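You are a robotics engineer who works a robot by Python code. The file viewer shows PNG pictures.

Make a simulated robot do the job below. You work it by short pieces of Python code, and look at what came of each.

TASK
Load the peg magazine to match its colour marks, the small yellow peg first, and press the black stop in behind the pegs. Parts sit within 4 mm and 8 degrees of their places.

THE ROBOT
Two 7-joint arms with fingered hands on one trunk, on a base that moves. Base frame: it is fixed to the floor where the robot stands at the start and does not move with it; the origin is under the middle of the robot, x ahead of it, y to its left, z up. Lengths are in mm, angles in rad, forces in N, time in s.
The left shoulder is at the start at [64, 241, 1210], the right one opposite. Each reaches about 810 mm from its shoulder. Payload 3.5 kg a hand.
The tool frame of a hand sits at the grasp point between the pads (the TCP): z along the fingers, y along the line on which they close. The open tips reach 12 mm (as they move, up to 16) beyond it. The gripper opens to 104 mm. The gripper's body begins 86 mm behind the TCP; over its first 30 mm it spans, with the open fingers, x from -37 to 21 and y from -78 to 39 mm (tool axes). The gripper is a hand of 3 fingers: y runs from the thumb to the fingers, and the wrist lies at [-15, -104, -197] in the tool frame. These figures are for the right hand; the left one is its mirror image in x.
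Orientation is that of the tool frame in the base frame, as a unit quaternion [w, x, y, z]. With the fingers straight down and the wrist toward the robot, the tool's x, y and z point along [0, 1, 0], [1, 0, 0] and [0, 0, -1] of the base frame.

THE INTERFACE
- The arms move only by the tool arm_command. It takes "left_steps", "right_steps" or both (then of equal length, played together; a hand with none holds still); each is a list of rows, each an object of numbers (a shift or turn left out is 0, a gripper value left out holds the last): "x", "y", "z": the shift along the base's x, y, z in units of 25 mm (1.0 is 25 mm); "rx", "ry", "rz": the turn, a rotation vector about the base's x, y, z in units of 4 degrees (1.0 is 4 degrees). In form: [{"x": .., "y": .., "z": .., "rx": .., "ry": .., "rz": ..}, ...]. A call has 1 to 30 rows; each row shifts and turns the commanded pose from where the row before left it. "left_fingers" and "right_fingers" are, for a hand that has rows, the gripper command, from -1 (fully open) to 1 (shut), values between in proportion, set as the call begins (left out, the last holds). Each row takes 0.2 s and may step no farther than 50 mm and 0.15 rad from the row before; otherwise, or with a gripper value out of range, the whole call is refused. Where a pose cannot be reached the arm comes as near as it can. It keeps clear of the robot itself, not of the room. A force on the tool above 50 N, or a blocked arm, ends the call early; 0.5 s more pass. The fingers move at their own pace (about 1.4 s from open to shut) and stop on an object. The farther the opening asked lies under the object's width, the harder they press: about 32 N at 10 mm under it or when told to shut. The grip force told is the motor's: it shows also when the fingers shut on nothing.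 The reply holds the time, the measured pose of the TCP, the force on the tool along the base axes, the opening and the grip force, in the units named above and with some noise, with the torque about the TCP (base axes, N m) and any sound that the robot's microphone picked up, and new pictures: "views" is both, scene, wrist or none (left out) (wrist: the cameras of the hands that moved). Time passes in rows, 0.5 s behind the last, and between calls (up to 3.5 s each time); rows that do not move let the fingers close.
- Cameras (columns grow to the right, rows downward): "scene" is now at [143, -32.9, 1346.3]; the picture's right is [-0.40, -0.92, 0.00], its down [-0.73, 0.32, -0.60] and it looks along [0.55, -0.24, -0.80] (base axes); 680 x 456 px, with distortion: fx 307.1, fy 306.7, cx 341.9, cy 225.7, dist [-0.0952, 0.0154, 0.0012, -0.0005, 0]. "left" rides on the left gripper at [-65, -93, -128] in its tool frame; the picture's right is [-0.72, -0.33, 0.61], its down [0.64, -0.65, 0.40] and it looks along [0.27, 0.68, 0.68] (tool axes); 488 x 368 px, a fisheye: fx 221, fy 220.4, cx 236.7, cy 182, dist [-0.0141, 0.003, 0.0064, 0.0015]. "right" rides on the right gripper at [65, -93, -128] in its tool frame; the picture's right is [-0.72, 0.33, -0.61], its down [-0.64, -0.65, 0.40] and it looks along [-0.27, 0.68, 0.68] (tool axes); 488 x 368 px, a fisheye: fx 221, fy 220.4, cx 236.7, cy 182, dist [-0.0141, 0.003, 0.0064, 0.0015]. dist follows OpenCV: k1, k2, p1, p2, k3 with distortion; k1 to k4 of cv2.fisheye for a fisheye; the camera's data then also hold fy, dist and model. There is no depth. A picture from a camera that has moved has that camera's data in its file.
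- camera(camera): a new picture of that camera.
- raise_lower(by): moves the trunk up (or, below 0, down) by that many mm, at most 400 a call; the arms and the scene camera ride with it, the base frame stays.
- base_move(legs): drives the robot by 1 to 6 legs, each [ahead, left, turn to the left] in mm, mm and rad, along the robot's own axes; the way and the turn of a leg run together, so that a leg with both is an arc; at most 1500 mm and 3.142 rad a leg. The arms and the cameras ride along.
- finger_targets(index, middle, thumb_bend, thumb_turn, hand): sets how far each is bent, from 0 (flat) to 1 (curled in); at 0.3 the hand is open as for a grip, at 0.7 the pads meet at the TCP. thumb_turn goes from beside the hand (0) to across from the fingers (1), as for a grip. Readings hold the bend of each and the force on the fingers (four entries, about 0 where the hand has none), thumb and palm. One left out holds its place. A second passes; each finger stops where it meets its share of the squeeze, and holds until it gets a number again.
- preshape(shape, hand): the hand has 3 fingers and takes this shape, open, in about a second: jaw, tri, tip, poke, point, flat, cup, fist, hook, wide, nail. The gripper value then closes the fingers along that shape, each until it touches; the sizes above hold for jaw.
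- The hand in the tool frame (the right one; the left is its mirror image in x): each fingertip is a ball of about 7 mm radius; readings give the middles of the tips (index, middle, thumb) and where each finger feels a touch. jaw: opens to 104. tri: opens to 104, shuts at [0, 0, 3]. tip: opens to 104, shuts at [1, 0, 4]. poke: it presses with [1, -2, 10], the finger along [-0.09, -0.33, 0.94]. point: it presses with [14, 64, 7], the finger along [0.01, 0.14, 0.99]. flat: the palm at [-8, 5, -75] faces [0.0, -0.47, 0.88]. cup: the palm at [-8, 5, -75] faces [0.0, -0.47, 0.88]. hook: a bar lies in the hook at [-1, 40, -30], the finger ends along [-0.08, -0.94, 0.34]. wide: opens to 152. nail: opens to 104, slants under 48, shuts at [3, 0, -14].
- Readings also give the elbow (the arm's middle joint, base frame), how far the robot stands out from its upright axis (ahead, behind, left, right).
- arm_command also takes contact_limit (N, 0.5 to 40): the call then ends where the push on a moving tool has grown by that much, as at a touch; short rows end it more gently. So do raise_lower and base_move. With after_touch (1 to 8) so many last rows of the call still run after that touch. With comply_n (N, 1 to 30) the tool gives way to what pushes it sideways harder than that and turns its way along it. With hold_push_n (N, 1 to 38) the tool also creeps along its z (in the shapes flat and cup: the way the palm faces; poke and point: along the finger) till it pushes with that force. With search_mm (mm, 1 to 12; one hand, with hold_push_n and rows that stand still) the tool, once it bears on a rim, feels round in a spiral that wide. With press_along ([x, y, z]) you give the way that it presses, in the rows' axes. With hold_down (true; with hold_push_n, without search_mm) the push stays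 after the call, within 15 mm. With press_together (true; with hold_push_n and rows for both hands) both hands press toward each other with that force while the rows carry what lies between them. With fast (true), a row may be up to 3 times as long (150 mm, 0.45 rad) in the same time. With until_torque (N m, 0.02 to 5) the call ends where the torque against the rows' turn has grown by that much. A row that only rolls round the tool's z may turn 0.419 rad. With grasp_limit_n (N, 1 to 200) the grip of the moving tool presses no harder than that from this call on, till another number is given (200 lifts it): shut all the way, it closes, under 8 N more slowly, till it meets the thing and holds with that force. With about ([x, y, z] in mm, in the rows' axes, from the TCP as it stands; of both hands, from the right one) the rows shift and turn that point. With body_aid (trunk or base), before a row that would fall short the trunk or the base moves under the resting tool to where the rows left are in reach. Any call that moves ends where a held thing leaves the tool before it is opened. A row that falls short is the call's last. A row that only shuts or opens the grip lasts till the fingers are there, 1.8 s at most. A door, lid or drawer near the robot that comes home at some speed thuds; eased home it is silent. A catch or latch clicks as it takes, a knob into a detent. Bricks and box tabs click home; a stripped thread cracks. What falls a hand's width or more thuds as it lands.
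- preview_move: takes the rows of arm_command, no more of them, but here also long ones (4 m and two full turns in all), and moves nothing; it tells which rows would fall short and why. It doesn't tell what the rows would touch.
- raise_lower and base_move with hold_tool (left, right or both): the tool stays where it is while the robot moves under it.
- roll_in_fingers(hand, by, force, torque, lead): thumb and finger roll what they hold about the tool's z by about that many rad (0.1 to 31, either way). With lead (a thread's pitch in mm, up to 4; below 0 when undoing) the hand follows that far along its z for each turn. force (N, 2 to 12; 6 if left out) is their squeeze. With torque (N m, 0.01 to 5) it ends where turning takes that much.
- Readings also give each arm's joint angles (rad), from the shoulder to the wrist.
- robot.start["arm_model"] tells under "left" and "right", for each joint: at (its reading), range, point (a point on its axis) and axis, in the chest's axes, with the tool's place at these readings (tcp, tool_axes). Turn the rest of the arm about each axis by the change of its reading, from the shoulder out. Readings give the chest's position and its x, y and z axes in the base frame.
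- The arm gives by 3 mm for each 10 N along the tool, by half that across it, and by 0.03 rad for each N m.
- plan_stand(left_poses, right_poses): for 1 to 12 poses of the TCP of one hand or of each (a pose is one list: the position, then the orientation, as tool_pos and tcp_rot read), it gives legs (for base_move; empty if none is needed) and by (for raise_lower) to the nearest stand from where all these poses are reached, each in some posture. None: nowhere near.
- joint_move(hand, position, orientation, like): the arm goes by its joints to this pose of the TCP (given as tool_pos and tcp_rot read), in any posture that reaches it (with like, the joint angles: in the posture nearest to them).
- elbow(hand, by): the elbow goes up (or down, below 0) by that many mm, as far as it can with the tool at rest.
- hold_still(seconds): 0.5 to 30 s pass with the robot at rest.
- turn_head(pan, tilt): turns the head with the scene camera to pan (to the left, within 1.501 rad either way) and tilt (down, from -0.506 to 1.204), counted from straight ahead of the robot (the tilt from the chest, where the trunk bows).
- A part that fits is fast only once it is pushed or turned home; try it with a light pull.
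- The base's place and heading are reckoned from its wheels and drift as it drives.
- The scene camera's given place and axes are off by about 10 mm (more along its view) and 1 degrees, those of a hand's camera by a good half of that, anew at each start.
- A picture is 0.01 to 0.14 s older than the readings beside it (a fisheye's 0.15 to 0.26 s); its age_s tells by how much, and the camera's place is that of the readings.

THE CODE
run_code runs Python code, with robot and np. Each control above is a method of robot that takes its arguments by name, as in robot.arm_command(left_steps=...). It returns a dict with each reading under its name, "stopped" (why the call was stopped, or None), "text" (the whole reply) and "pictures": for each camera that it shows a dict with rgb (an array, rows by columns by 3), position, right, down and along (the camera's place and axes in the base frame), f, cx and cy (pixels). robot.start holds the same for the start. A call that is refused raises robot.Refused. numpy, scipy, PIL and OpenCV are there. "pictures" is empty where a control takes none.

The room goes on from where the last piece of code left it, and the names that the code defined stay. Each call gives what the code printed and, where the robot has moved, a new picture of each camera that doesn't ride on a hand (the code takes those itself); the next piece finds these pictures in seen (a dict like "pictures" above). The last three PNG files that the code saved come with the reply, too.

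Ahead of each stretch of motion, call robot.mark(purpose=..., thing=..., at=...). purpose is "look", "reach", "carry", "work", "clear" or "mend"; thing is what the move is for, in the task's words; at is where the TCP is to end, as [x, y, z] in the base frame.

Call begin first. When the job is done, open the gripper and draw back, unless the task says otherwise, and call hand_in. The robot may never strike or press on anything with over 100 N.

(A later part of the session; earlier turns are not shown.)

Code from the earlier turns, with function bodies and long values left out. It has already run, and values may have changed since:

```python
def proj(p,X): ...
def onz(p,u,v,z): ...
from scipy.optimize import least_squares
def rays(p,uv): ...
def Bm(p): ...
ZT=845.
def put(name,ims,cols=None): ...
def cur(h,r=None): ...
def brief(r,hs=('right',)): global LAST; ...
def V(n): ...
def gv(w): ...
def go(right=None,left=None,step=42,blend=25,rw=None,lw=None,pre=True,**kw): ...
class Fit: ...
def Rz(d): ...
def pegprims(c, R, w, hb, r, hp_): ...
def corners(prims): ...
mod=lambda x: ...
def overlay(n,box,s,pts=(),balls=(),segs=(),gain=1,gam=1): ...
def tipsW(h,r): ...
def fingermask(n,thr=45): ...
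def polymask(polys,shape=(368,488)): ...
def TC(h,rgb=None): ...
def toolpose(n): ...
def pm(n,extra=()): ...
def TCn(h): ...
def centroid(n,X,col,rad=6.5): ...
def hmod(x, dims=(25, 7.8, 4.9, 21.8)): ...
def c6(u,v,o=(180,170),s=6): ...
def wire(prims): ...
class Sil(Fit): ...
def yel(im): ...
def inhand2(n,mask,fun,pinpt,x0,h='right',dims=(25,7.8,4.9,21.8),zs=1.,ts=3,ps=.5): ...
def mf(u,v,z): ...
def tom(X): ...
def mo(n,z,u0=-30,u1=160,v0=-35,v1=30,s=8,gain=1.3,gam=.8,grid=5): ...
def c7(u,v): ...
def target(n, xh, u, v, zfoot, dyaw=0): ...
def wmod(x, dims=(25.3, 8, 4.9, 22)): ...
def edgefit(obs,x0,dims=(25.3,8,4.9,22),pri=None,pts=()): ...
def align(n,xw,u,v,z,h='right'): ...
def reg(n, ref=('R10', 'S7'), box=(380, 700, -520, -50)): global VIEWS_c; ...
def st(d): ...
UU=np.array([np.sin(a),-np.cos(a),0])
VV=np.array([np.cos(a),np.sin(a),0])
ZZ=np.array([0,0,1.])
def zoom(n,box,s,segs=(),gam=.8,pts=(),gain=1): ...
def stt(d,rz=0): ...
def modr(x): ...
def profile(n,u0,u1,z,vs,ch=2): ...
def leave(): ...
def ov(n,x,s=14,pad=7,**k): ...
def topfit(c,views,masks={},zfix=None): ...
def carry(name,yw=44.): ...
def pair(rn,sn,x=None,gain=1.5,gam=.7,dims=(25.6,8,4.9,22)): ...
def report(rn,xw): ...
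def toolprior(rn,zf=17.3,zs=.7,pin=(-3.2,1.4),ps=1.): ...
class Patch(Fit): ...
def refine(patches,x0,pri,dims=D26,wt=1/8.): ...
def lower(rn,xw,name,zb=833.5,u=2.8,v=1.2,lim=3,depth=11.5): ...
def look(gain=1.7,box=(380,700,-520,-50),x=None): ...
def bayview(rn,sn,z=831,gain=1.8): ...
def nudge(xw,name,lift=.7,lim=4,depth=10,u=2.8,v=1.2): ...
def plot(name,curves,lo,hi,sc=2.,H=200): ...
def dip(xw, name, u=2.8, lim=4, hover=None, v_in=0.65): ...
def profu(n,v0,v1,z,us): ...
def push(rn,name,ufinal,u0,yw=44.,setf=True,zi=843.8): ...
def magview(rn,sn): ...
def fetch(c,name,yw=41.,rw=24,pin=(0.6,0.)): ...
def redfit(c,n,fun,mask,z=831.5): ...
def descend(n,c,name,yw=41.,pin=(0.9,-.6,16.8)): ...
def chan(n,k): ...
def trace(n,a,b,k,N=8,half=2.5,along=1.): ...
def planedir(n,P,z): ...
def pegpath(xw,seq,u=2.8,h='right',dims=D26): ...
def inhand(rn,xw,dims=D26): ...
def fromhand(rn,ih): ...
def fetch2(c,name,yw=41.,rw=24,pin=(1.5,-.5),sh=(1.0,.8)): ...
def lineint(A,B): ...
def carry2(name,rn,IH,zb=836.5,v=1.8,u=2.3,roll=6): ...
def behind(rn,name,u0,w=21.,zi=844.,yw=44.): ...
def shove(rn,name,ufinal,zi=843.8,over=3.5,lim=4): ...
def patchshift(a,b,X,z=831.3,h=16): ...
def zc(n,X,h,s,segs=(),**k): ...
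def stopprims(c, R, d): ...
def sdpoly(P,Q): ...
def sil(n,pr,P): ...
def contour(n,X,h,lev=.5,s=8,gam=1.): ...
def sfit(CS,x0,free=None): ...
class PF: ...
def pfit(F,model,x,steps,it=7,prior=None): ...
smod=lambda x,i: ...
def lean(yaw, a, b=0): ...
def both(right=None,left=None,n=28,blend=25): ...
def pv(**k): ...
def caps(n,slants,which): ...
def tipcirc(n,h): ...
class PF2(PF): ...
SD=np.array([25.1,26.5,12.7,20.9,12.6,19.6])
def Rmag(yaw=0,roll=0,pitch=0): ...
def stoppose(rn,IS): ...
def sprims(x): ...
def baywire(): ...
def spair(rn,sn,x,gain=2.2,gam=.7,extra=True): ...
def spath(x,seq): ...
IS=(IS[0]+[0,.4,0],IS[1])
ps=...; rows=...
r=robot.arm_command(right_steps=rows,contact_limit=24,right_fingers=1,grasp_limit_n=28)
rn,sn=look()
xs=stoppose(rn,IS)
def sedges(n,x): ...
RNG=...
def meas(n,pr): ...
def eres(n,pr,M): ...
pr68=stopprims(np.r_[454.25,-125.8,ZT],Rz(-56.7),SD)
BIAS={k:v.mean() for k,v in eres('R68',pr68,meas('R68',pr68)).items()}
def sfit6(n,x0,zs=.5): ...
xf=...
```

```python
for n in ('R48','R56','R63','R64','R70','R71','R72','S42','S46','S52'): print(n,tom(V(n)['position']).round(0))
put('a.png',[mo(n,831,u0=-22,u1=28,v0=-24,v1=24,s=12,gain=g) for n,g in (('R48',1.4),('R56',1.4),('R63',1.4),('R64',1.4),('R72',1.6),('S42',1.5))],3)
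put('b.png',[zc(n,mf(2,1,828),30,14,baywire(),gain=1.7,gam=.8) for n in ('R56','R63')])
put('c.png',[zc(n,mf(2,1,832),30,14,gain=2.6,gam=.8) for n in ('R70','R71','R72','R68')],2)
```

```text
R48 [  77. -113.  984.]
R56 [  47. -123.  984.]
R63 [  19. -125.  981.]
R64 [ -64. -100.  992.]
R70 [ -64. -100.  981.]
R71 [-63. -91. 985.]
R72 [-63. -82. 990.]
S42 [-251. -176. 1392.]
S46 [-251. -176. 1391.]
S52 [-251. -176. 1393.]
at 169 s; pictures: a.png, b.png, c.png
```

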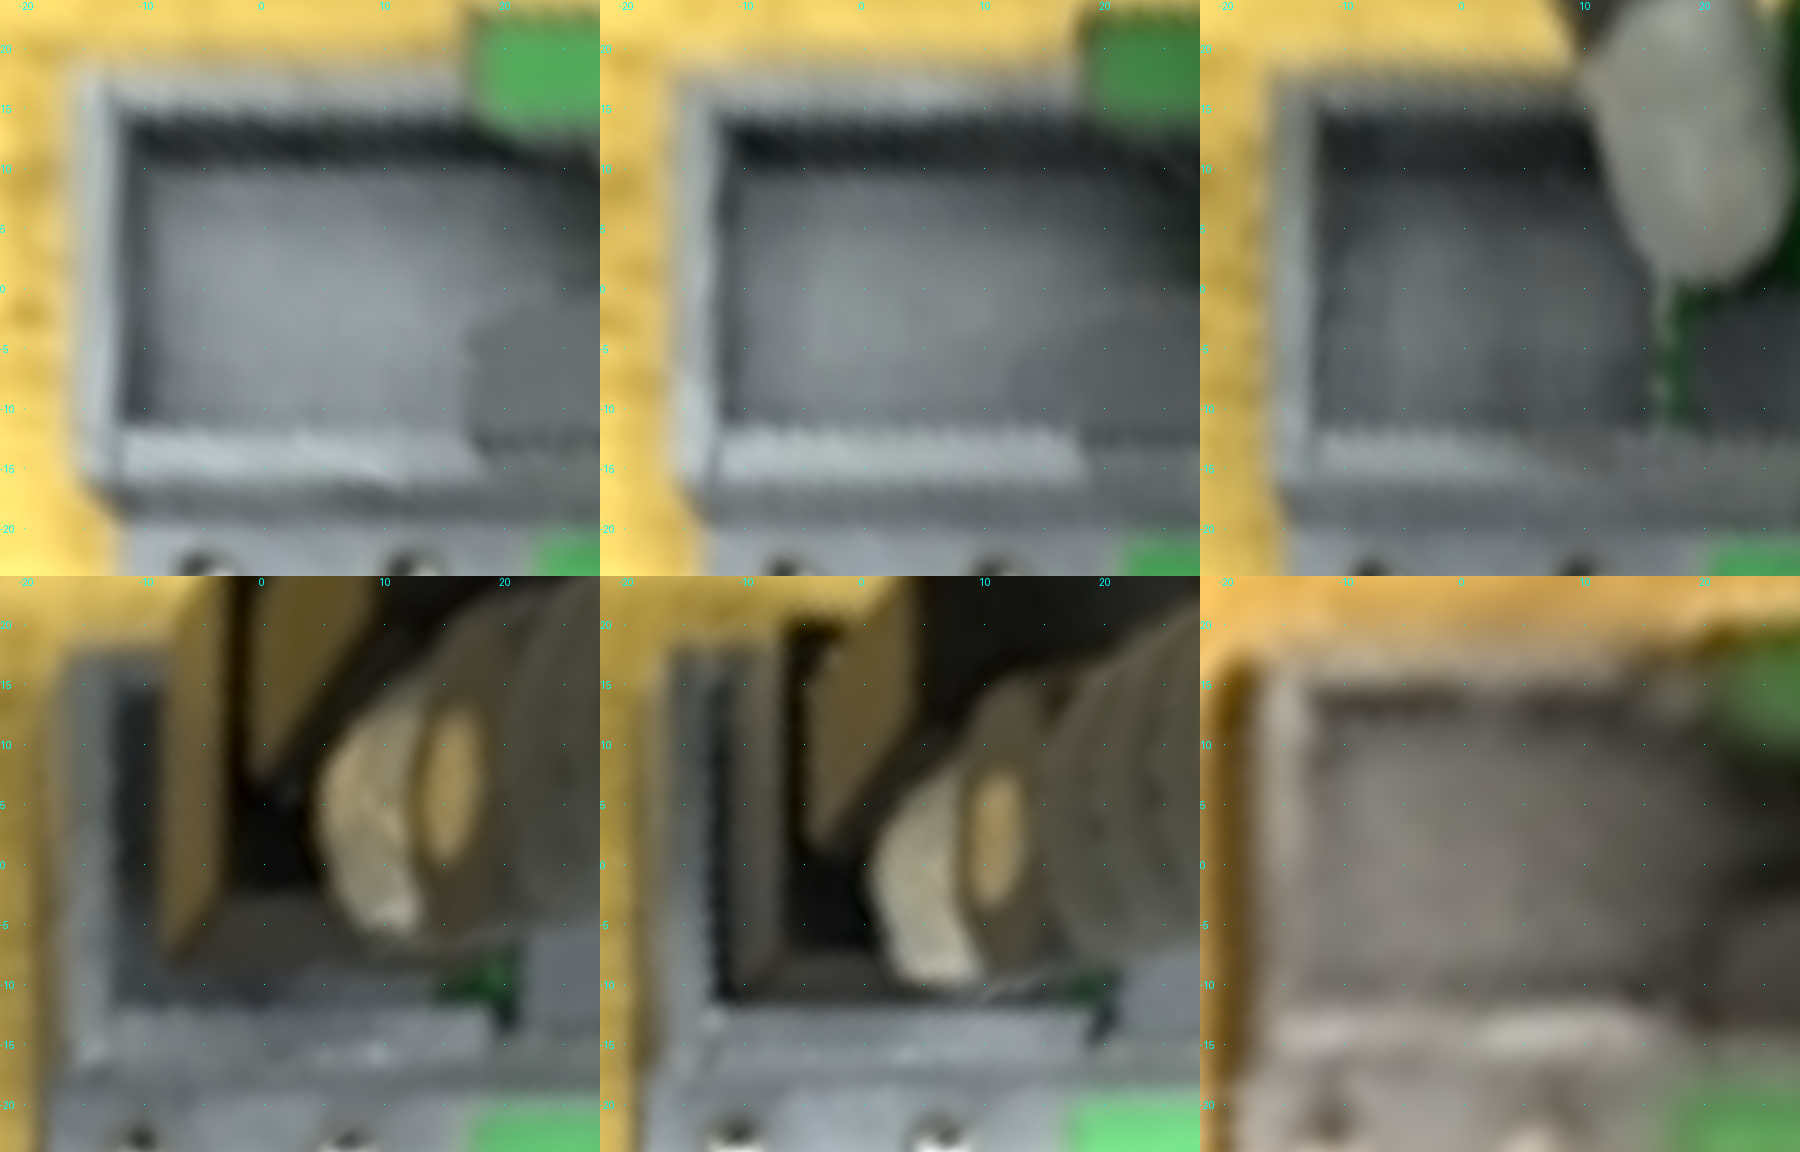

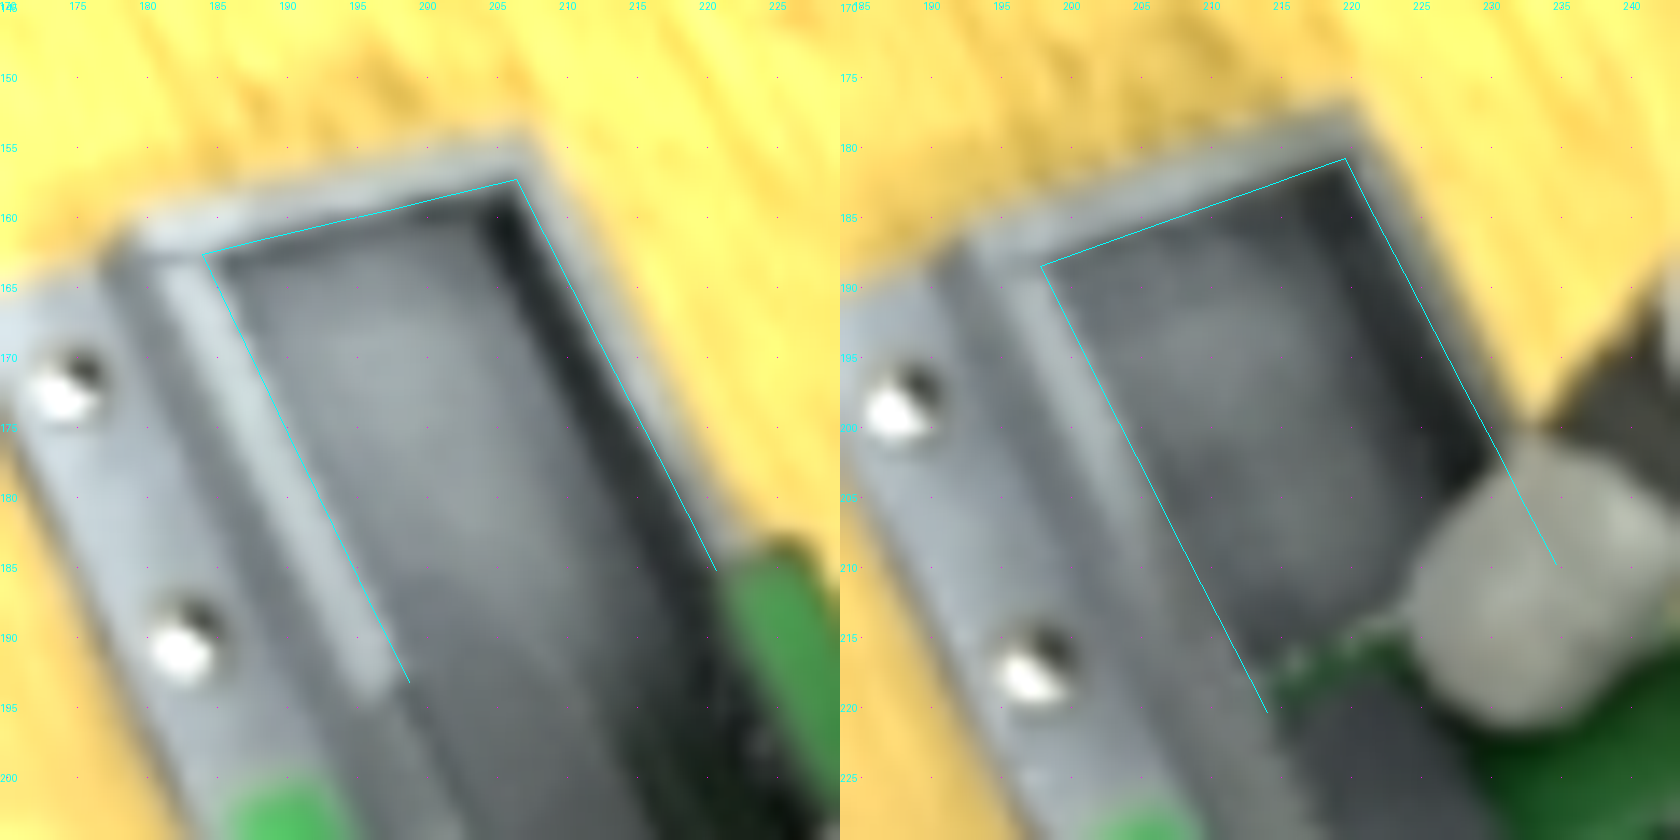

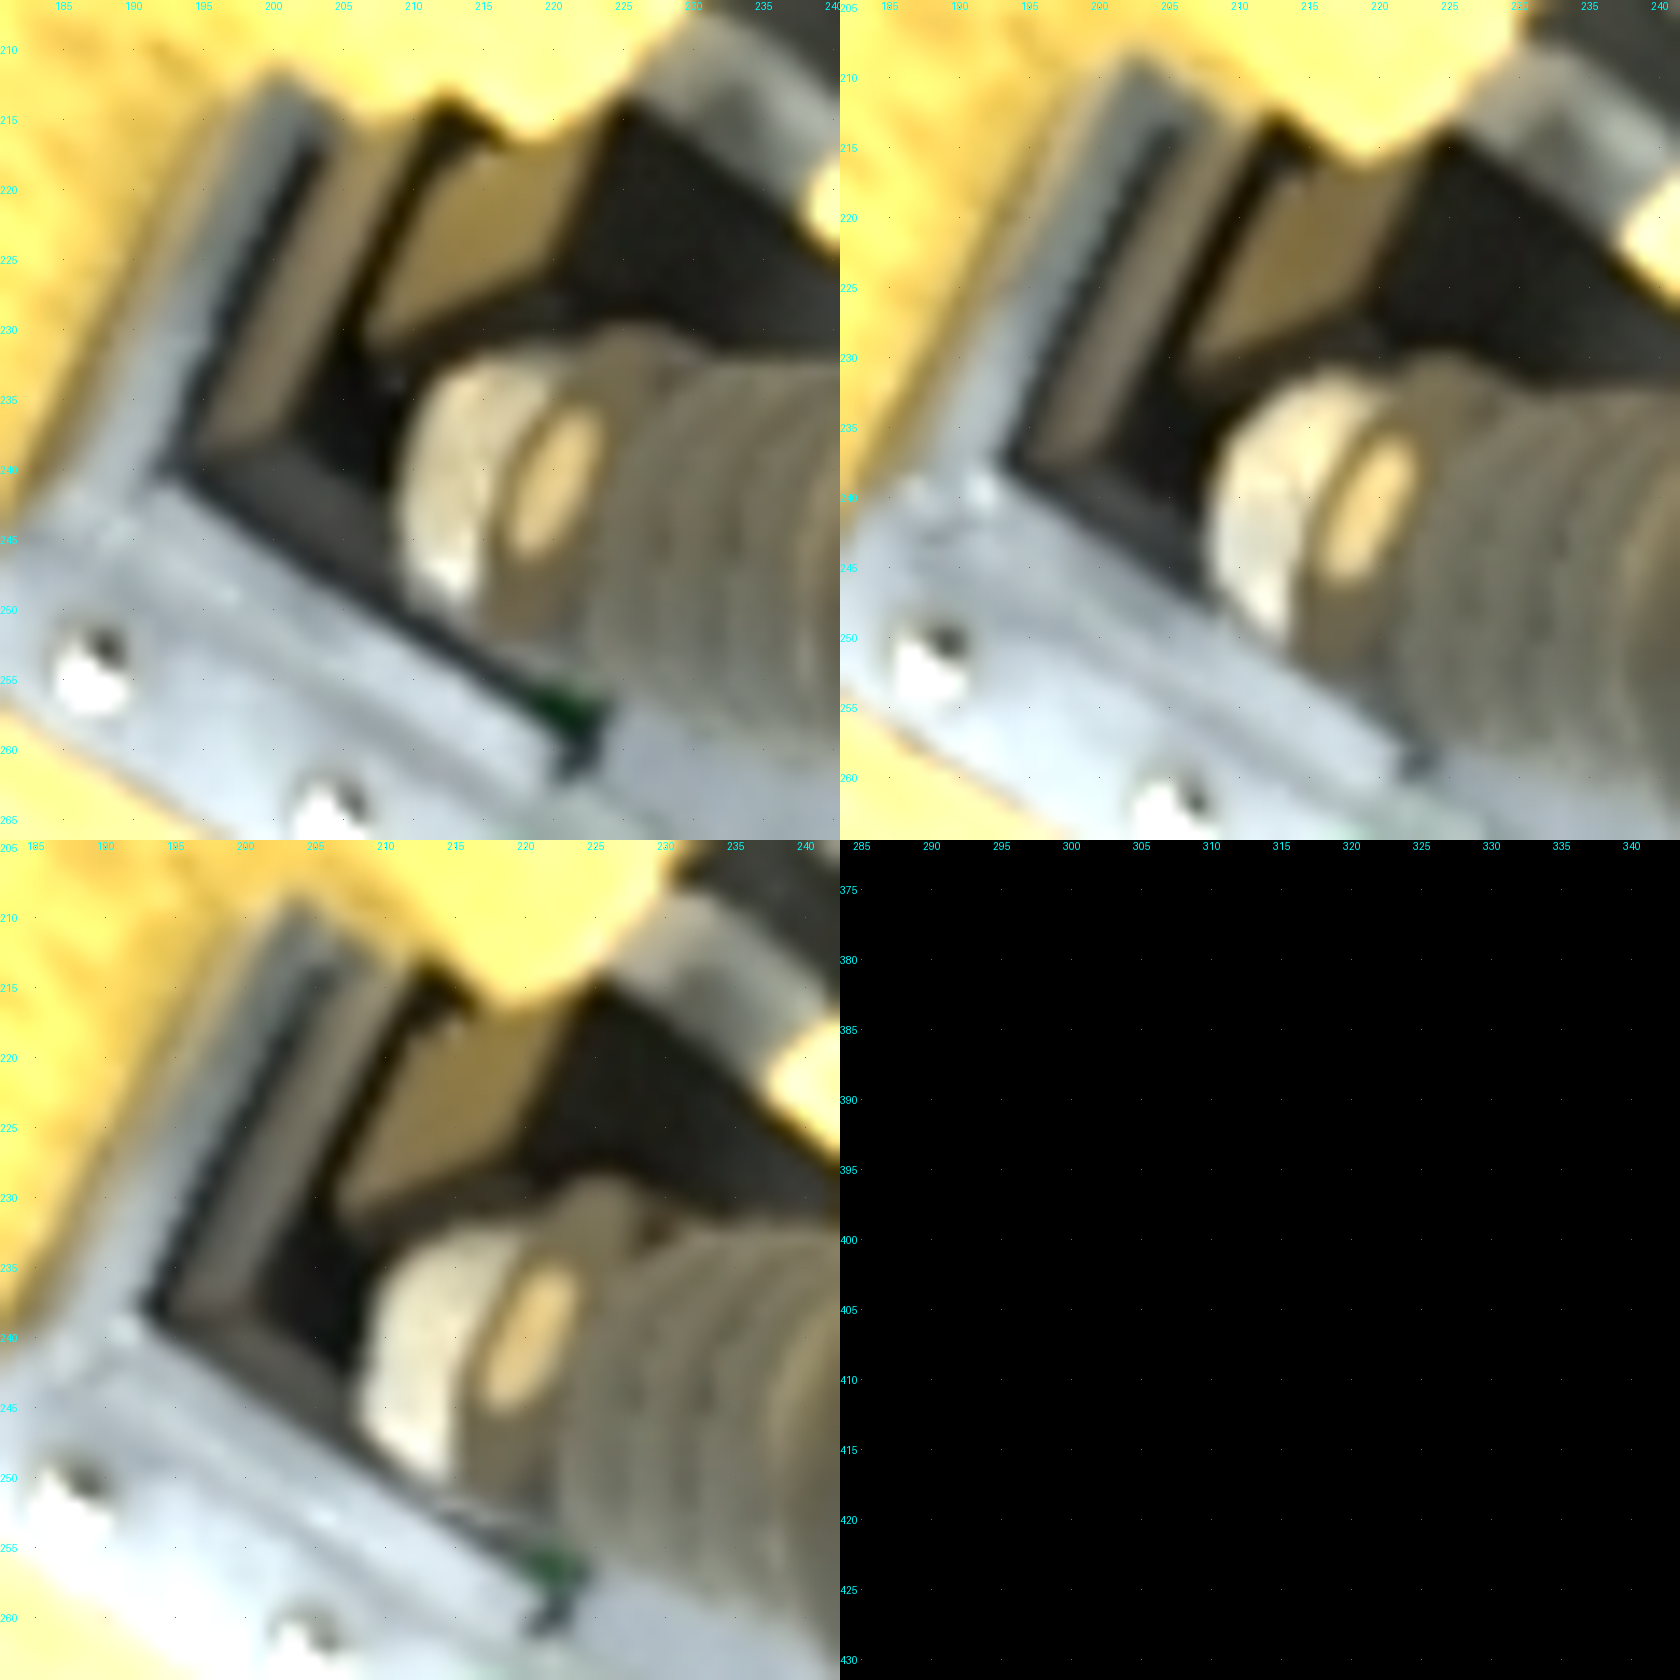

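```python
robot.mark(purpose='work',thing='black stop',at=[float(a) for a in cur('right')[0]+[0,0,1]])
r=robot.arm_command(right_steps=[st([0,0,1.2]),st([0,0,1.1])]+[st([0,0,0])]*3);brief(r)
rn,sn=look();x0=stoppose(rn,IS);print('by hand',x0.round(2));xf=sfit6(rn,x0)
put('c.png',[zc(n,mf(2,1,832),30,14,gain=2.6,gam=.8) for n in ('R72',rn)],2)
```

```text
t 169.7 stopped: None
right [ 453.7 -356.   854.1] yaw 12.18 z [-0.021 -0.006 -1.   ] F [2.0, 0.2, 0.7] T [0.01, -0.02, -0.02] w 6.8 gf 27.8 
  tips [[1.0, 9.1, 4.3], [-8.0, -3.0, -59.0], [0.9, -13.3, 3.7]] ff [28.0, 0.0, 0.0, 0.1, 25.5, 0.0] q [0.834, 1.201, -1.525, 2.292, 0.211, -0.979, 1.281] elbow [246.9, -627.7, 1162.1]
  > left_mean force: [0.22, 0.12, 0.01]
  > right_mean force: [2.58, 0.19, 0.62]
  > right_touch: [[0.7, 5.9, 3.8], -, [-1.2, -8.7, 2.5]]
  > right joints allow a turn about the tool's z of: [1.745, -0.698]
reg R73 214 [ 0.011  0.718  0.628  0.    -0.001 -0.003] 0.1
reg S53 256 [ 0.175 -0.229 -0.129 -0.001  0.001 -0.   ] 0.05
R73 S53 tool [  3.309   2.17  854.334] [array([  2.6,  11.2, 849.8]), array([ 11.1,   0.2, 913.4]), array([  2. , -11.2, 850.9])]
by hand [  2.33   1.22 828.42   0.23  -1.48  -0.1 ]
R73 [  2.23   1.94 828.11   0.18   0.6    0.09] sd [0.3  0.46 0.57 0.73 0.64 0.55] {'h_ft': np.float64(0.1), 'h_lt': np.float64(-0.03), 'h_lb': np.float64(-0.11), 'h_nv': np.float64(0.03), 'h_fv': np.float64(0.01), 'f_lt': np.float64(0.09), 'f_nt': np.float64(-0.17), 'f_ft': np.float64(0.04)}
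at 170 s; pictures: scene, c.png
```

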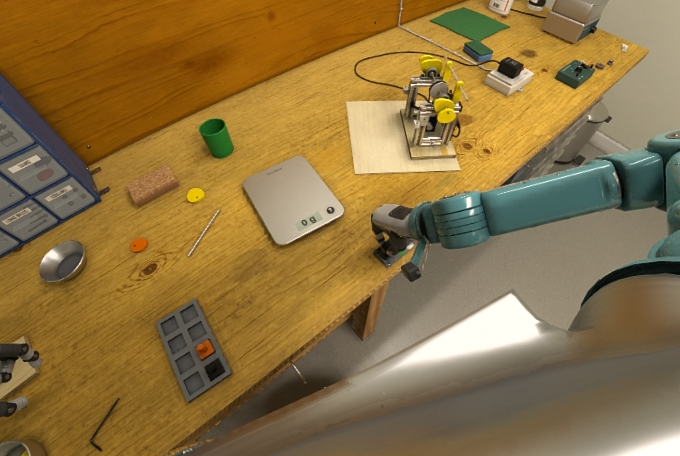

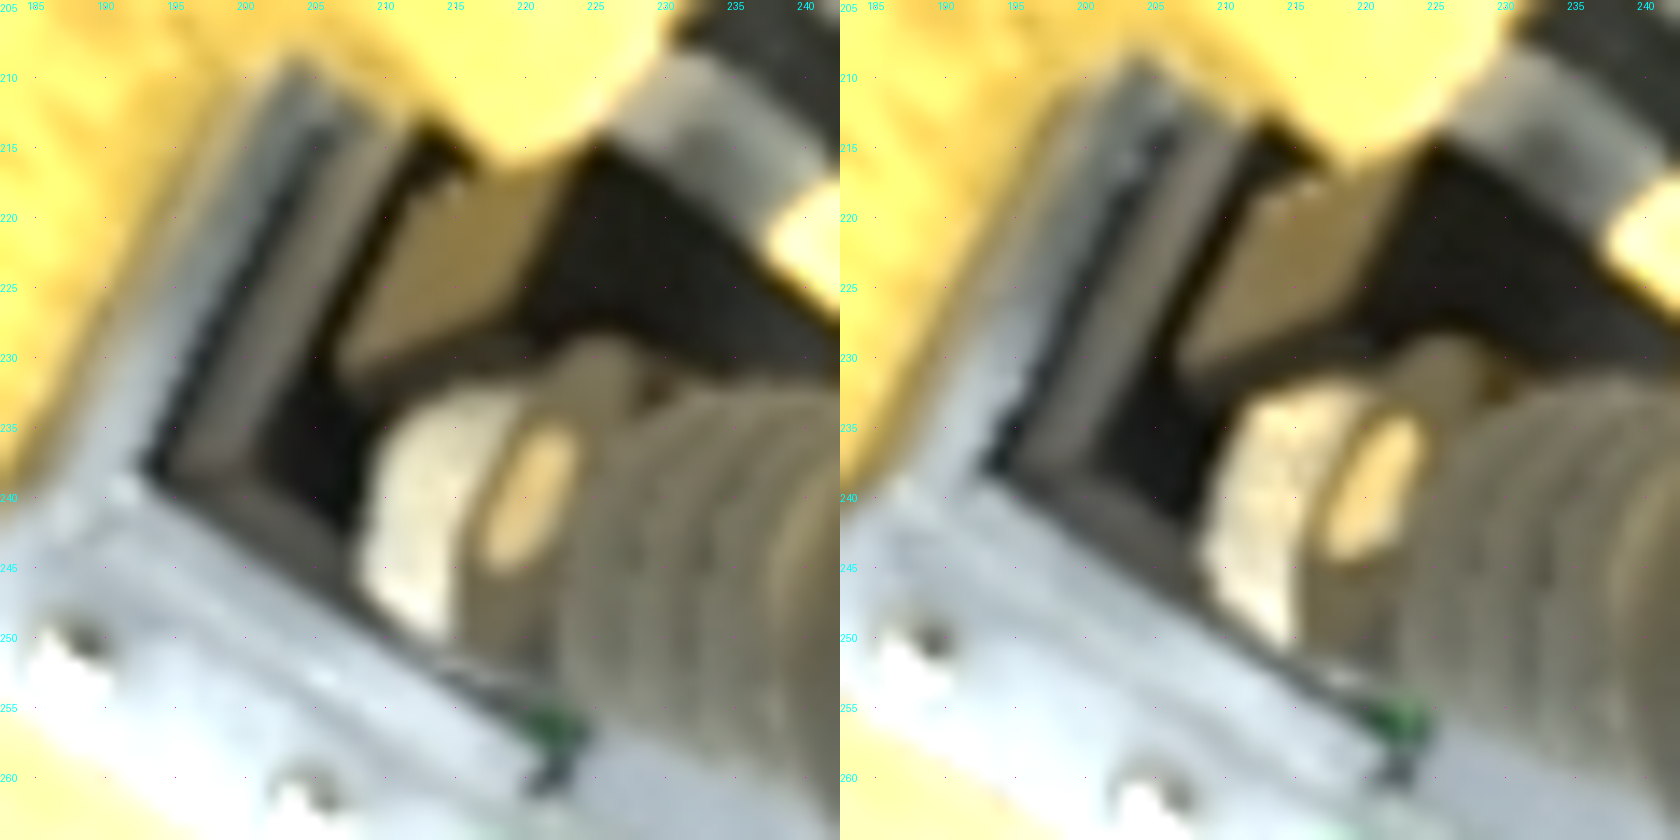

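```python
robot.mark(purpose='work',thing='black stop',at=[float(a) for a in cur('right')[0]-[0,0,3.5]])
rows=[st(.5*VV+.4*UU-3*ZZ),st([0,0,-3]),st([0,0,-2]),st([0,0,-2])]+[st([0,0,-1.5])]*6
r=robot.arm_command(right_steps=rows,contact_limit=36,right_fingers=1,grasp_limit_n=32);brief(r)
rn,sn=look();x0=stoppose(rn,IS);print('by hand',x0.round(2));xf=sfit6(rn,x0)
put('c.png',[zc(n,mf(2,1,832),30,14,gain=2.6,gam=.8) for n in ('R73',rn)],2)
```

```text
t 172.4 stopped: stopped in row 10 (right hand): the force on the tool changed by as much as was asked; the commanded pose now lies on the row's line, as far along as the tool got
right [ 454.9 -355.5  851.1] yaw 12.34 z [-0.023 -0.007 -1.   ] F [-0.6, -0.1, 5.2] T [0.01, 0.06, -0.02] w 6.8 gf 32.2 
  tips [[1.0, 9.1, 4.3], [-8.0, -3.0, -59.0], [-0.2, -12.0, 2.4]] ff [31.4, 0.0, 0.0, 0.0, 32.3, 0.1] q [0.827, 1.192, -1.517, 2.281, 0.216, -0.979, 1.274] elbow [245.6, -624.2, 1159.3]
  > right_touch: [[1.0, 5.3, 4.3], -, [-0.3, -7.9, 2.8]]
  > right joints allow a turn about the tool's z of: [1.745, -0.698]
  > stopped in row 10 (right hand): the force on the tool changed by as much as was asked; the commanded pose now lies on the row's line, as far along as the tool got
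reg R74 213 [ 0.842  1.528 -1.249  0.003 -0.    -0.001] 0.09
reg S54 256 [ 0.208 -0.208 -0.305 -0.001  0.001 -0.   ] 0.05
R74 S54 tool [  3.121   3.359 852.696] [array([  2.4,  12.4, 848.2]), array([ 11. ,   1.4, 911.8]), array([  2.9,  -8.7, 850.6])]
by hand [  2.13   2.38 826.78   0.22  -1.55  -0.08]
R74 [  2.09   1.86 826.63   0.7   -4.     0.57] sd [0.3  0.42 0.49 0.74 0.65 0.59] {'h_ft': np.float64(0.11), 'h_lt': np.float64(-0.02), 'h_lb': np.float64(-0.1), 'h_nv': np.float64(0.0), 'h_fv': np.float64(-0.01), 'f_lt': np.float64(0.1), 'f_nt': np.float64(-0.09), 'f_ft': np.float64(0.0)}
at 172 s; pictures: scene, c.png
```

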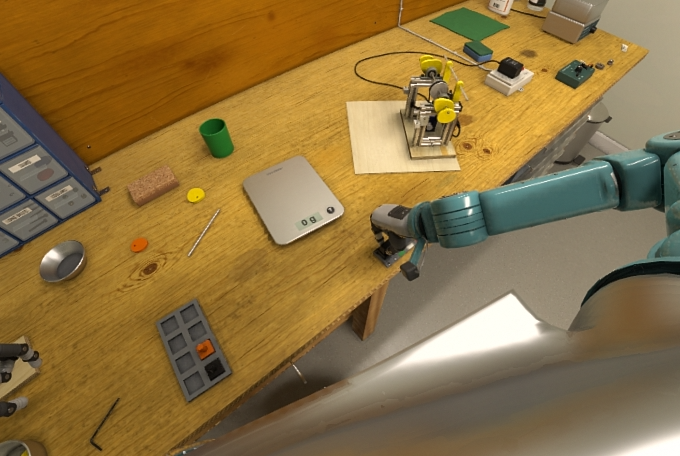

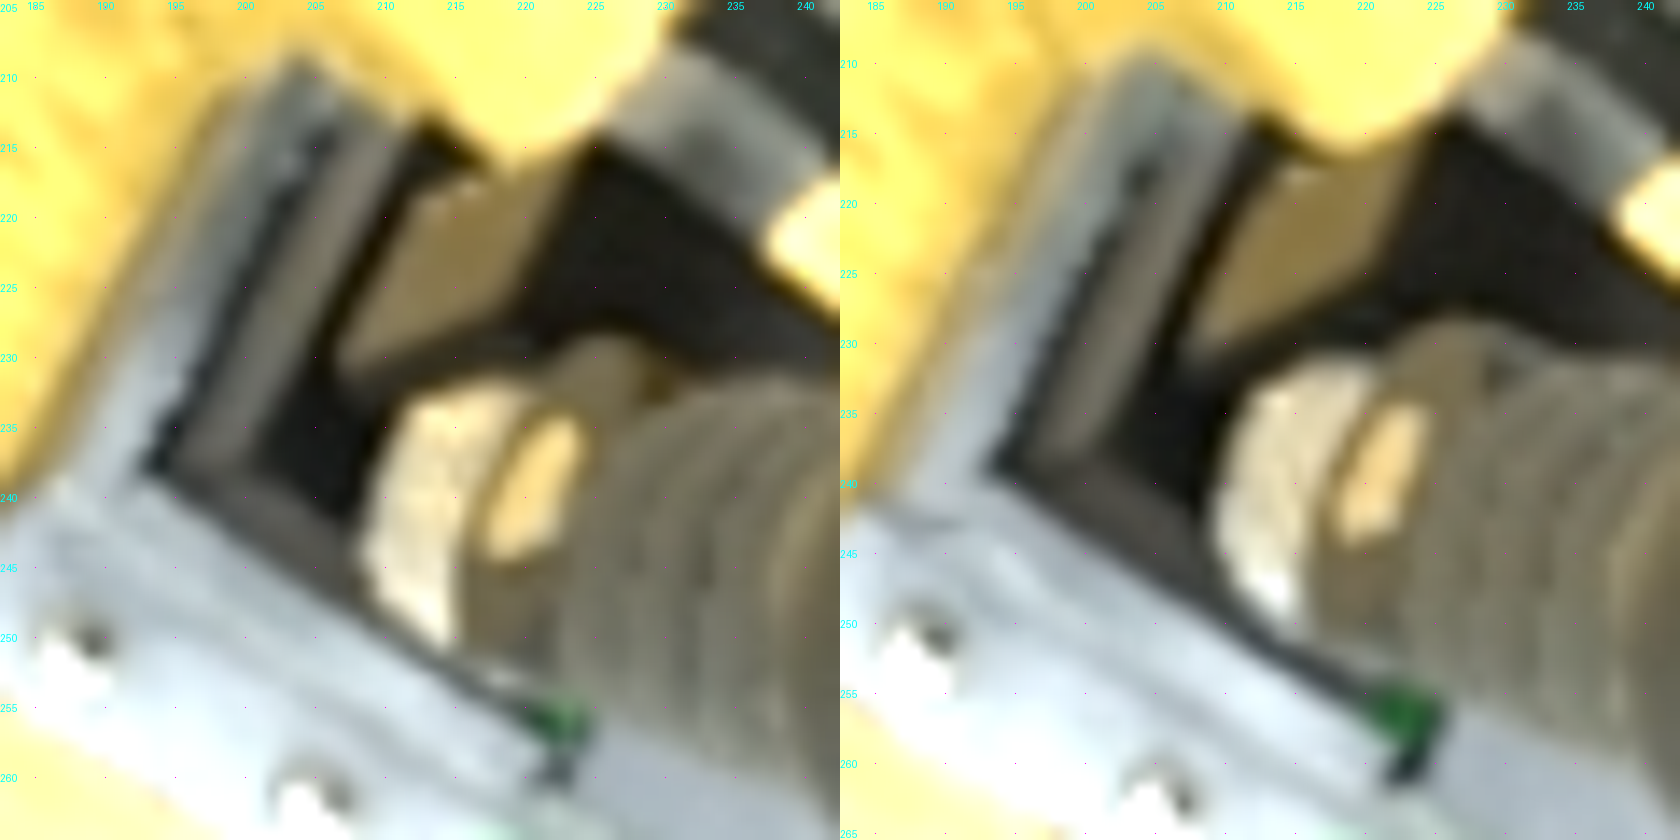

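```python
p,R=cur('right');robot.mark(purpose='work',thing='black stop',at=[float(a) for a in p-1.7*VV-[0,0,2]])
def rr(d,roll=0):
    w=UU*roll/4;q=st(d);q.update(rx=float(w[0]),ry=float(w[1]),rz=0.);return q
rows=[rr(-1.2*VV-1.5*ZZ,1.),rr(-1.*VV-2.5*ZZ,1.),rr(-.4*VV-2.5*ZZ,.3),rr(-2*ZZ)]+[rr(-1.5*ZZ)]*5
r=robot.arm_command(right_steps=rows,contact_limit=33);brief(r)
rn,sn=look();x0=stoppose(rn,IS);print('by hand',x0.round(2));xf=sfit6(rn,x0)
put('c.png',[zc(n,mf(2,1,832),30,14,gain=2.6,gam=.8) for n in ('R74',rn)],2)
```

```text
t 174.9 stopped: stopped in row 9 (right hand): the force on the tool changed by as much as was asked; the commanded pose now lies on the row's line, as far along as the tool got
right [ 453.4 -357.4  851.9] yaw 12.18 z [ 0.015  0.003 -1.   ] F [-1.8, -1.2, 5.7] T [-0.03, 0.11, -0.03] w 6.8 gf 32.2 
  tips [[0.8, 10.0, 4.2], [-8.0, -3.0, -59.0], [-0.7, -10.9, 1.7]] ff [30.8, 0.1, 0.0, 0.0, 34.5, 0.0] q [0.787, 1.204, -1.504, 2.292, 0.14, -0.962, 1.312] elbow [241.9, -625.6, 1152.7]
  > right_touch: [[1.7, 6.4, 3.6], -, [0.2, -7.3, 2.8]]
  > right joints allow a turn about the tool's z of: [1.222, -0.698]
  > stopped in row 9 (right hand): the force on the tool changed by as much as was asked; the commanded pose now lies on the row's line, as far along as the tool got
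reg R75 213 [ 0.827  0.947 -0.418 -0.002 -0.002  0.   ] 0.09
reg S55 260 [ 0.304 -0.211 -0.335 -0.001  0.001 -0.   ] 0.05
R75 S55 tool [  2.67    2.313 852.603] [array([  2.2,  12.4, 848.5]), array([ 10.6,  -1.6, 911.6]), array([  3. ,  -8.6, 850.8])]
by hand [  1.66   2.23 826.67   0.24   0.45  -0.03]
R75 [  1.97   2.08 826.52   0.45  -4.02   0.37] sd [0.3  0.43 0.5  0.76 0.66 0.57] {'h_ft': np.float64(0.09), 'h_lt': np.float64(-0.01), 'h_lb': np.float64(-0.06), 'h_nv': np.float64(0.02), 'h_fv': np.float64(-0.04), 'f_lt': np.float64(0.05), 'f_nt': np.float64(-0.29), 'f_ft': np.float64(0.01)}
at 175 s; pictures: scene, c.png
```

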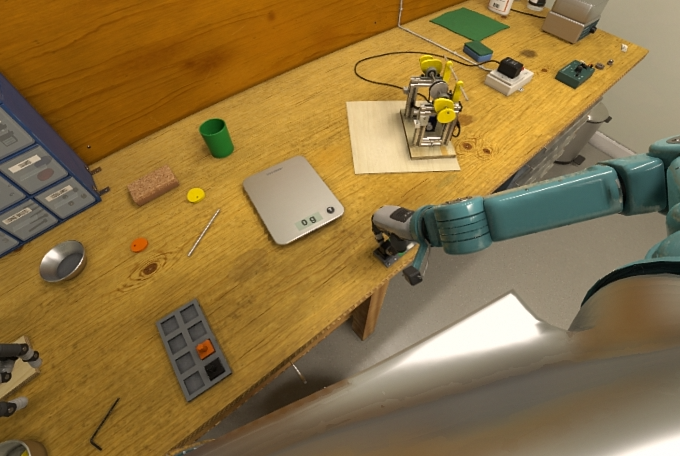

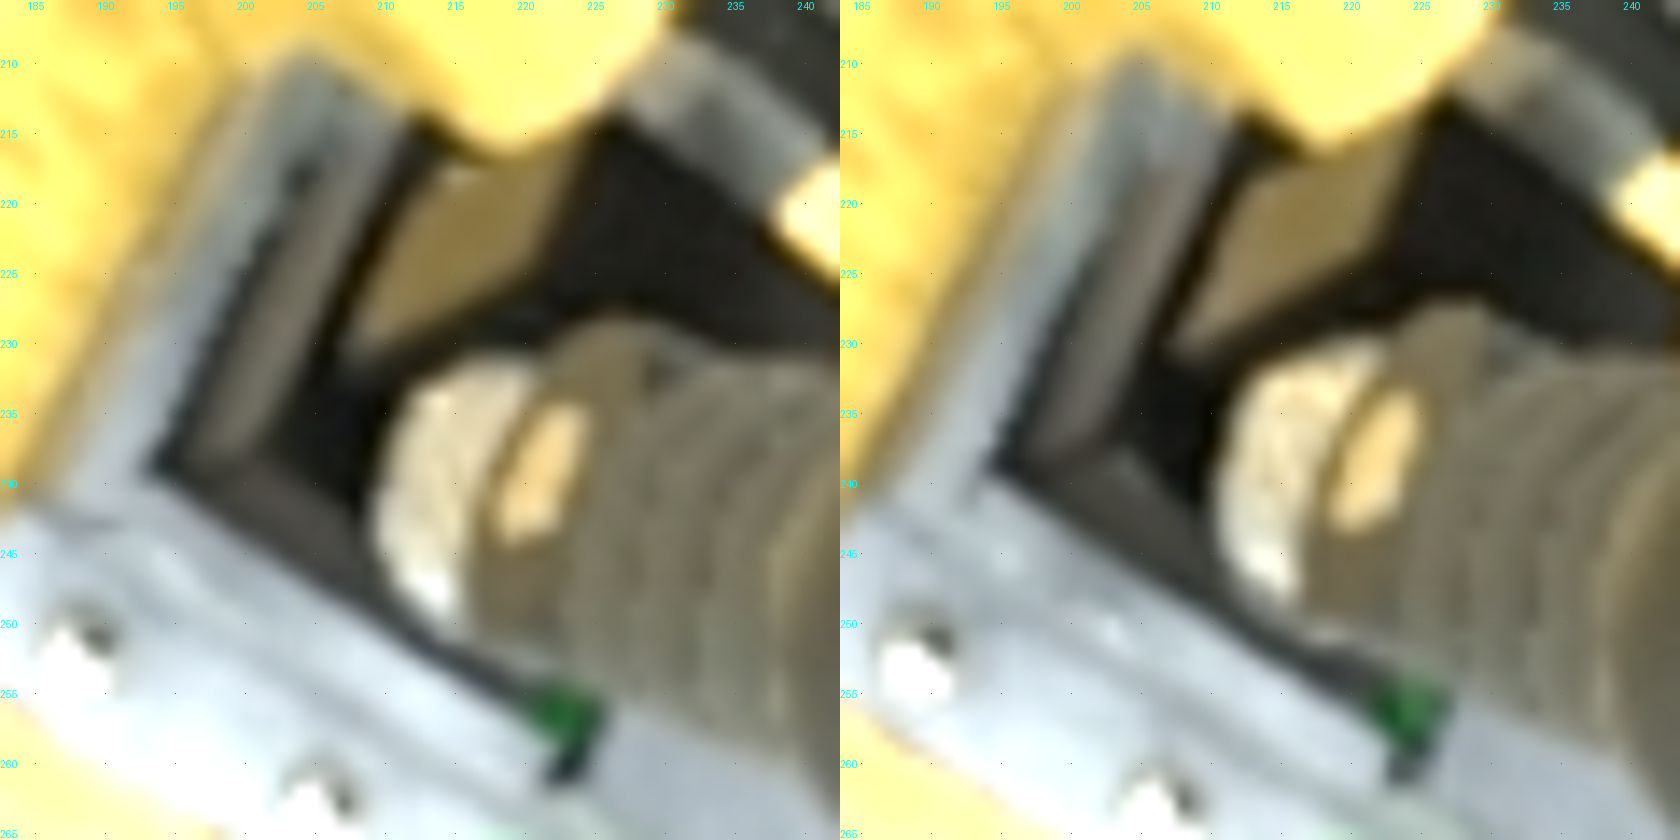

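```python
robot.mark(purpose='mend',thing='black stop',at=[float(a) for a in cur('right')[0]+[0,0,3]])
r=robot.arm_command(right_steps=[st([0,0,3]),st([0,0,1.7]),st([0,0,1.5])]+[st([0,0,0])]*3);brief(r)
rn,sn=look();x0=stoppose(rn,IS);print('by hand',x0.round(2));xf=sfit6(rn,x0)
put('c.png',[zc(n,mf(2,1,832),30,14,gain=2.6,gam=.8) for n in ('R75',rn)],2)
```

```text
t 176.1 stopped: None
right [ 454.5 -356.9  857.8] yaw 12.34 z [ 0.017  0.005 -1.   ] F [-0.1, -0.3, 0.2] T [0.0, -0.01, 0.02] w 7.0 gf 31.3 
  tips [[0.8, 10.0, 4.2], [-8.0, -3.0, -59.0], [-0.7, -10.9, 1.7]] ff [30.9, 0.0, 0.1, 0.1, 30.9, 0.0] q [0.796, 1.213, -1.499, 2.304, 0.152, -0.965, 1.304] elbow [240.7, -629.5, 1155.5]
  > left_mean force: [0.21, 0.05, -0.4]
  > right_mean force: [0.18, 0.2, 0.05]
  > right_touch: [[1.1, 7.2, 4.2], -, [0.5, -6.8, 1.9]]
  > right joints allow a turn about the tool's z of: [1.222, -0.698]
reg R76 213 [ 0.318  0.211 -0.119  0.     0.    -0.001] 0.1
reg S56 257 [ 0.241 -0.262 -0.184 -0.001  0.001 -0.   ] 0.05
R76 S56 tool [  3.946   3.563 858.267] [array([  3.5,  13.7, 854.2]), array([ 11.7,  -0.7, 917.2]), array([  4.3,  -7.3, 856.4])]
by hand [  2.98   3.61 832.33   0.23   0.73  -0.13]
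R76 [  3.34   3.38 832.1    0.79  -3.57   0.07] sd [0.31 0.45 0.52 0.78 0.66 0.57] {'h_ft': np.float64(0.1), 'h_lt': np.float64(-0.03), 'h_lb': np.float64(-0.03), 'h_nv': np.float64(0.03), 'h_fv': np.float64(0.03), 'f_lt': np.float64(0.01), 'f_nt': np.float64(-0.14), 'f_ft': np.float64(0.01)}
at 176 s; pictures: scene, c.png
```

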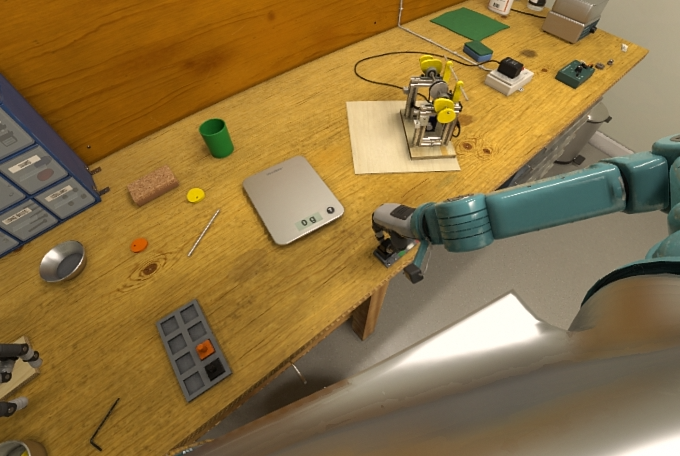

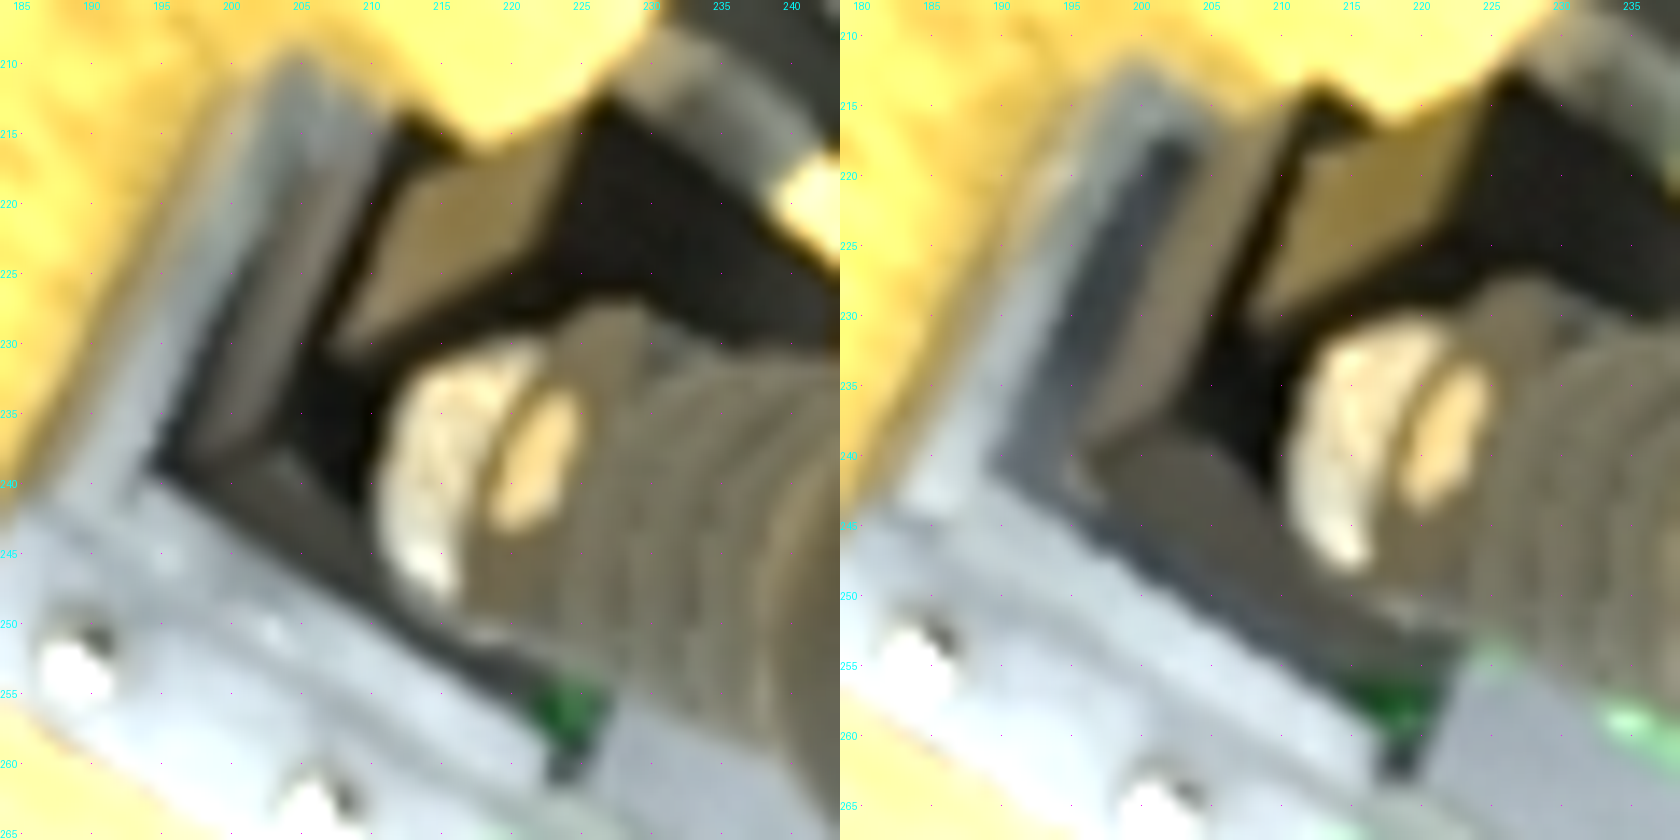

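```python
pc,Rc=toolpose(rn);xq=xf.copy();xq[4]+=.4;IS=(Rc.T@(mf(*xq[:3])-pc),Rc.T@Rmag(*xq[3:6]));print(IS)
print('scale',[tom(onz(V('S48'),*q,ZT+10)).round(0) for q in ((283,244),(345,210),(243,180))])
SP2=mf(-70,28,ZT);print(SP2)
def holdpose(c,Rs): Rt=Rs@IS[1].T;return c-Rt@IS[0],Rt
p,R=cur('right')
for ys,yg in ((-40,-40),(-46,-46),(-130,50),(-136,44)):
    tg,Rt=holdpose(SP2,Rz(ys));G2=np.r_[SP2[:2],847.]
    print(ys,yg,pv(right=[(p+[0,0,16]-3*UU,R),(tg+[0,0,22],Rt),(tg,Rt),(tg+[0,0,24],Rt),(G2+[0,0,24],yg),(G2,yg),(G2+[0,0,30],yg),(mf(2.3,1.9,862),lean(14.1,0,5))],blend=3))
```

```text
(array([ 0.629, -0.653, 26.155]), array([[-0.999,  0.045, -0.001],
       [ 0.045,  0.996,  0.072],
       [ 0.004,  0.072, -0.997]]))
scale [array([-151.,  152.,  830.]), array([  6., 136., 830.]), array([-127.,  367.,  830.])]
[ 461.103 -280.788  819.877]
-40 -40 every row is in reach
-46 -46 every row is in reach
-130 50 every row is in reach
-136 44 every row is in reach
at 176 s; pictures: scene
```

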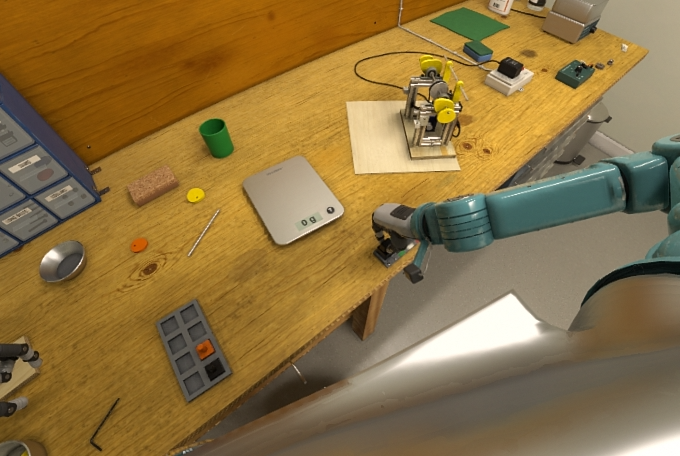

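```python
ys=-38.;p,R=cur('right');tg,Rt=holdpose(SP2,Rz(ys));tg=tg-(pc-p)*[1,1,0];Rt=Rt@Rc.T@R
robot.mark(purpose='mend',thing='black stop',at=[float(a) for a in tg])
go(right=[(p+[0,0,13]-3*UU,R),(tg+[0,-14,22],Rt),(tg+[0,0,5],Rt)],step=30,blend=8)
r=robot.arm_command(right_steps=[st([0,0,-2.2])]*2+[st([0,0,-1.3])]*3,contact_limit=3);brief(r)
rn,sn=look(box=(380,700,-460,-50));pc,Rc=toolpose(rn);c=pc+Rc@IS[0];print(c,Rc@IS[1])
pr=stopprims(c,Rc@IS[1],SD)
put('a.png',[zc(rn,c+[0,0,14],32,14,wire(pr),gain=1.8,gam=.7),zc(sn,c+[0,0,14],16,28,wire(pr),gain=1.8,gam=.7)])
```

```text
rows 11
t 178.7 stopped: None
right [ 459.4 -280.3  850.8] yaw 49.34 z [ 0.044  0.061 -0.997] F [-0.2, 0.3, 0.4] T [-0.01, 0.0, 0.02] w 7.0 gf 32.3 
  tips [[0.8, 10.0, 4.2], [-8.0, -3.0, -59.0], [-0.7, -10.9, 1.7]] ff [30.9, 0.1, 0.0, 0.0, 30.9, 0.0] q [0.977, 1.089, -1.635, 2.152, 0.499, -0.56, 0.609] elbow [280.7, -608.9, 1152.9]
  > right_touch: [[1.1, 6.5, 3.9], -, [-0.5, -7.3, 2.2]]
  > right joints allow a turn about the tool's z of: [2.094, -0.349]
t 180.3 stopped: stopped in row 5 (right hand): the force on the tool changed by as much as was asked; the commanded pose now lies on the row's line, as far along as the tool got
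right [ 459.5 -280.1  844.1] yaw 49.34 z [ 0.044  0.061 -0.997] F [0.1, 0.1, 0.5] T [0.03, 0.01, 0.01] w 7.0 gf 32.2 
  tips [[0.8, 10.0, 4.2], [-8.0, -3.0, -59.0], [-0.7, -10.9, 1.7]] ff [30.9, 0.1, 0.1, 0.0, 31.1, 0.2] q [0.988, 1.079, -1.663, 2.135, 0.469, -0.545, 0.635] elbow [283.1, -605.6, 1152.1]
  > right_touch: [[0.8, 7.0, 4.0], -, [-0.6, -6.8, 2.6]]
  > right joints allow a turn about the tool's z of: [1.745, -0.349]
  > stopped in row 5 (right hand): the force on the tool changed by as much as was asked; the commanded pose now lies on the row's line, as far along as the tool got
reg R77 182 [-0.907  1.471  1.785  0.001  0.001 -0.001] 0.11
reg S57 202 [ 0.197 -0.664 -0.196 -0.001  0.001 -0.001] 0.07
R77 S57 tool [-70.242  28.483 844.358] [array([-76.9,  36.4, 840.9]), array([-59.1,  27.2, 902.9]), array([-63.5,  20.1, 841.8])]
[ 461.805 -278.916  818.234] [[ 0.789  0.615  0.002]
 [-0.615  0.789 -0.007]
 [-0.006  0.004  1.   ]]
at 180 s; pictures: scene, a.png
```

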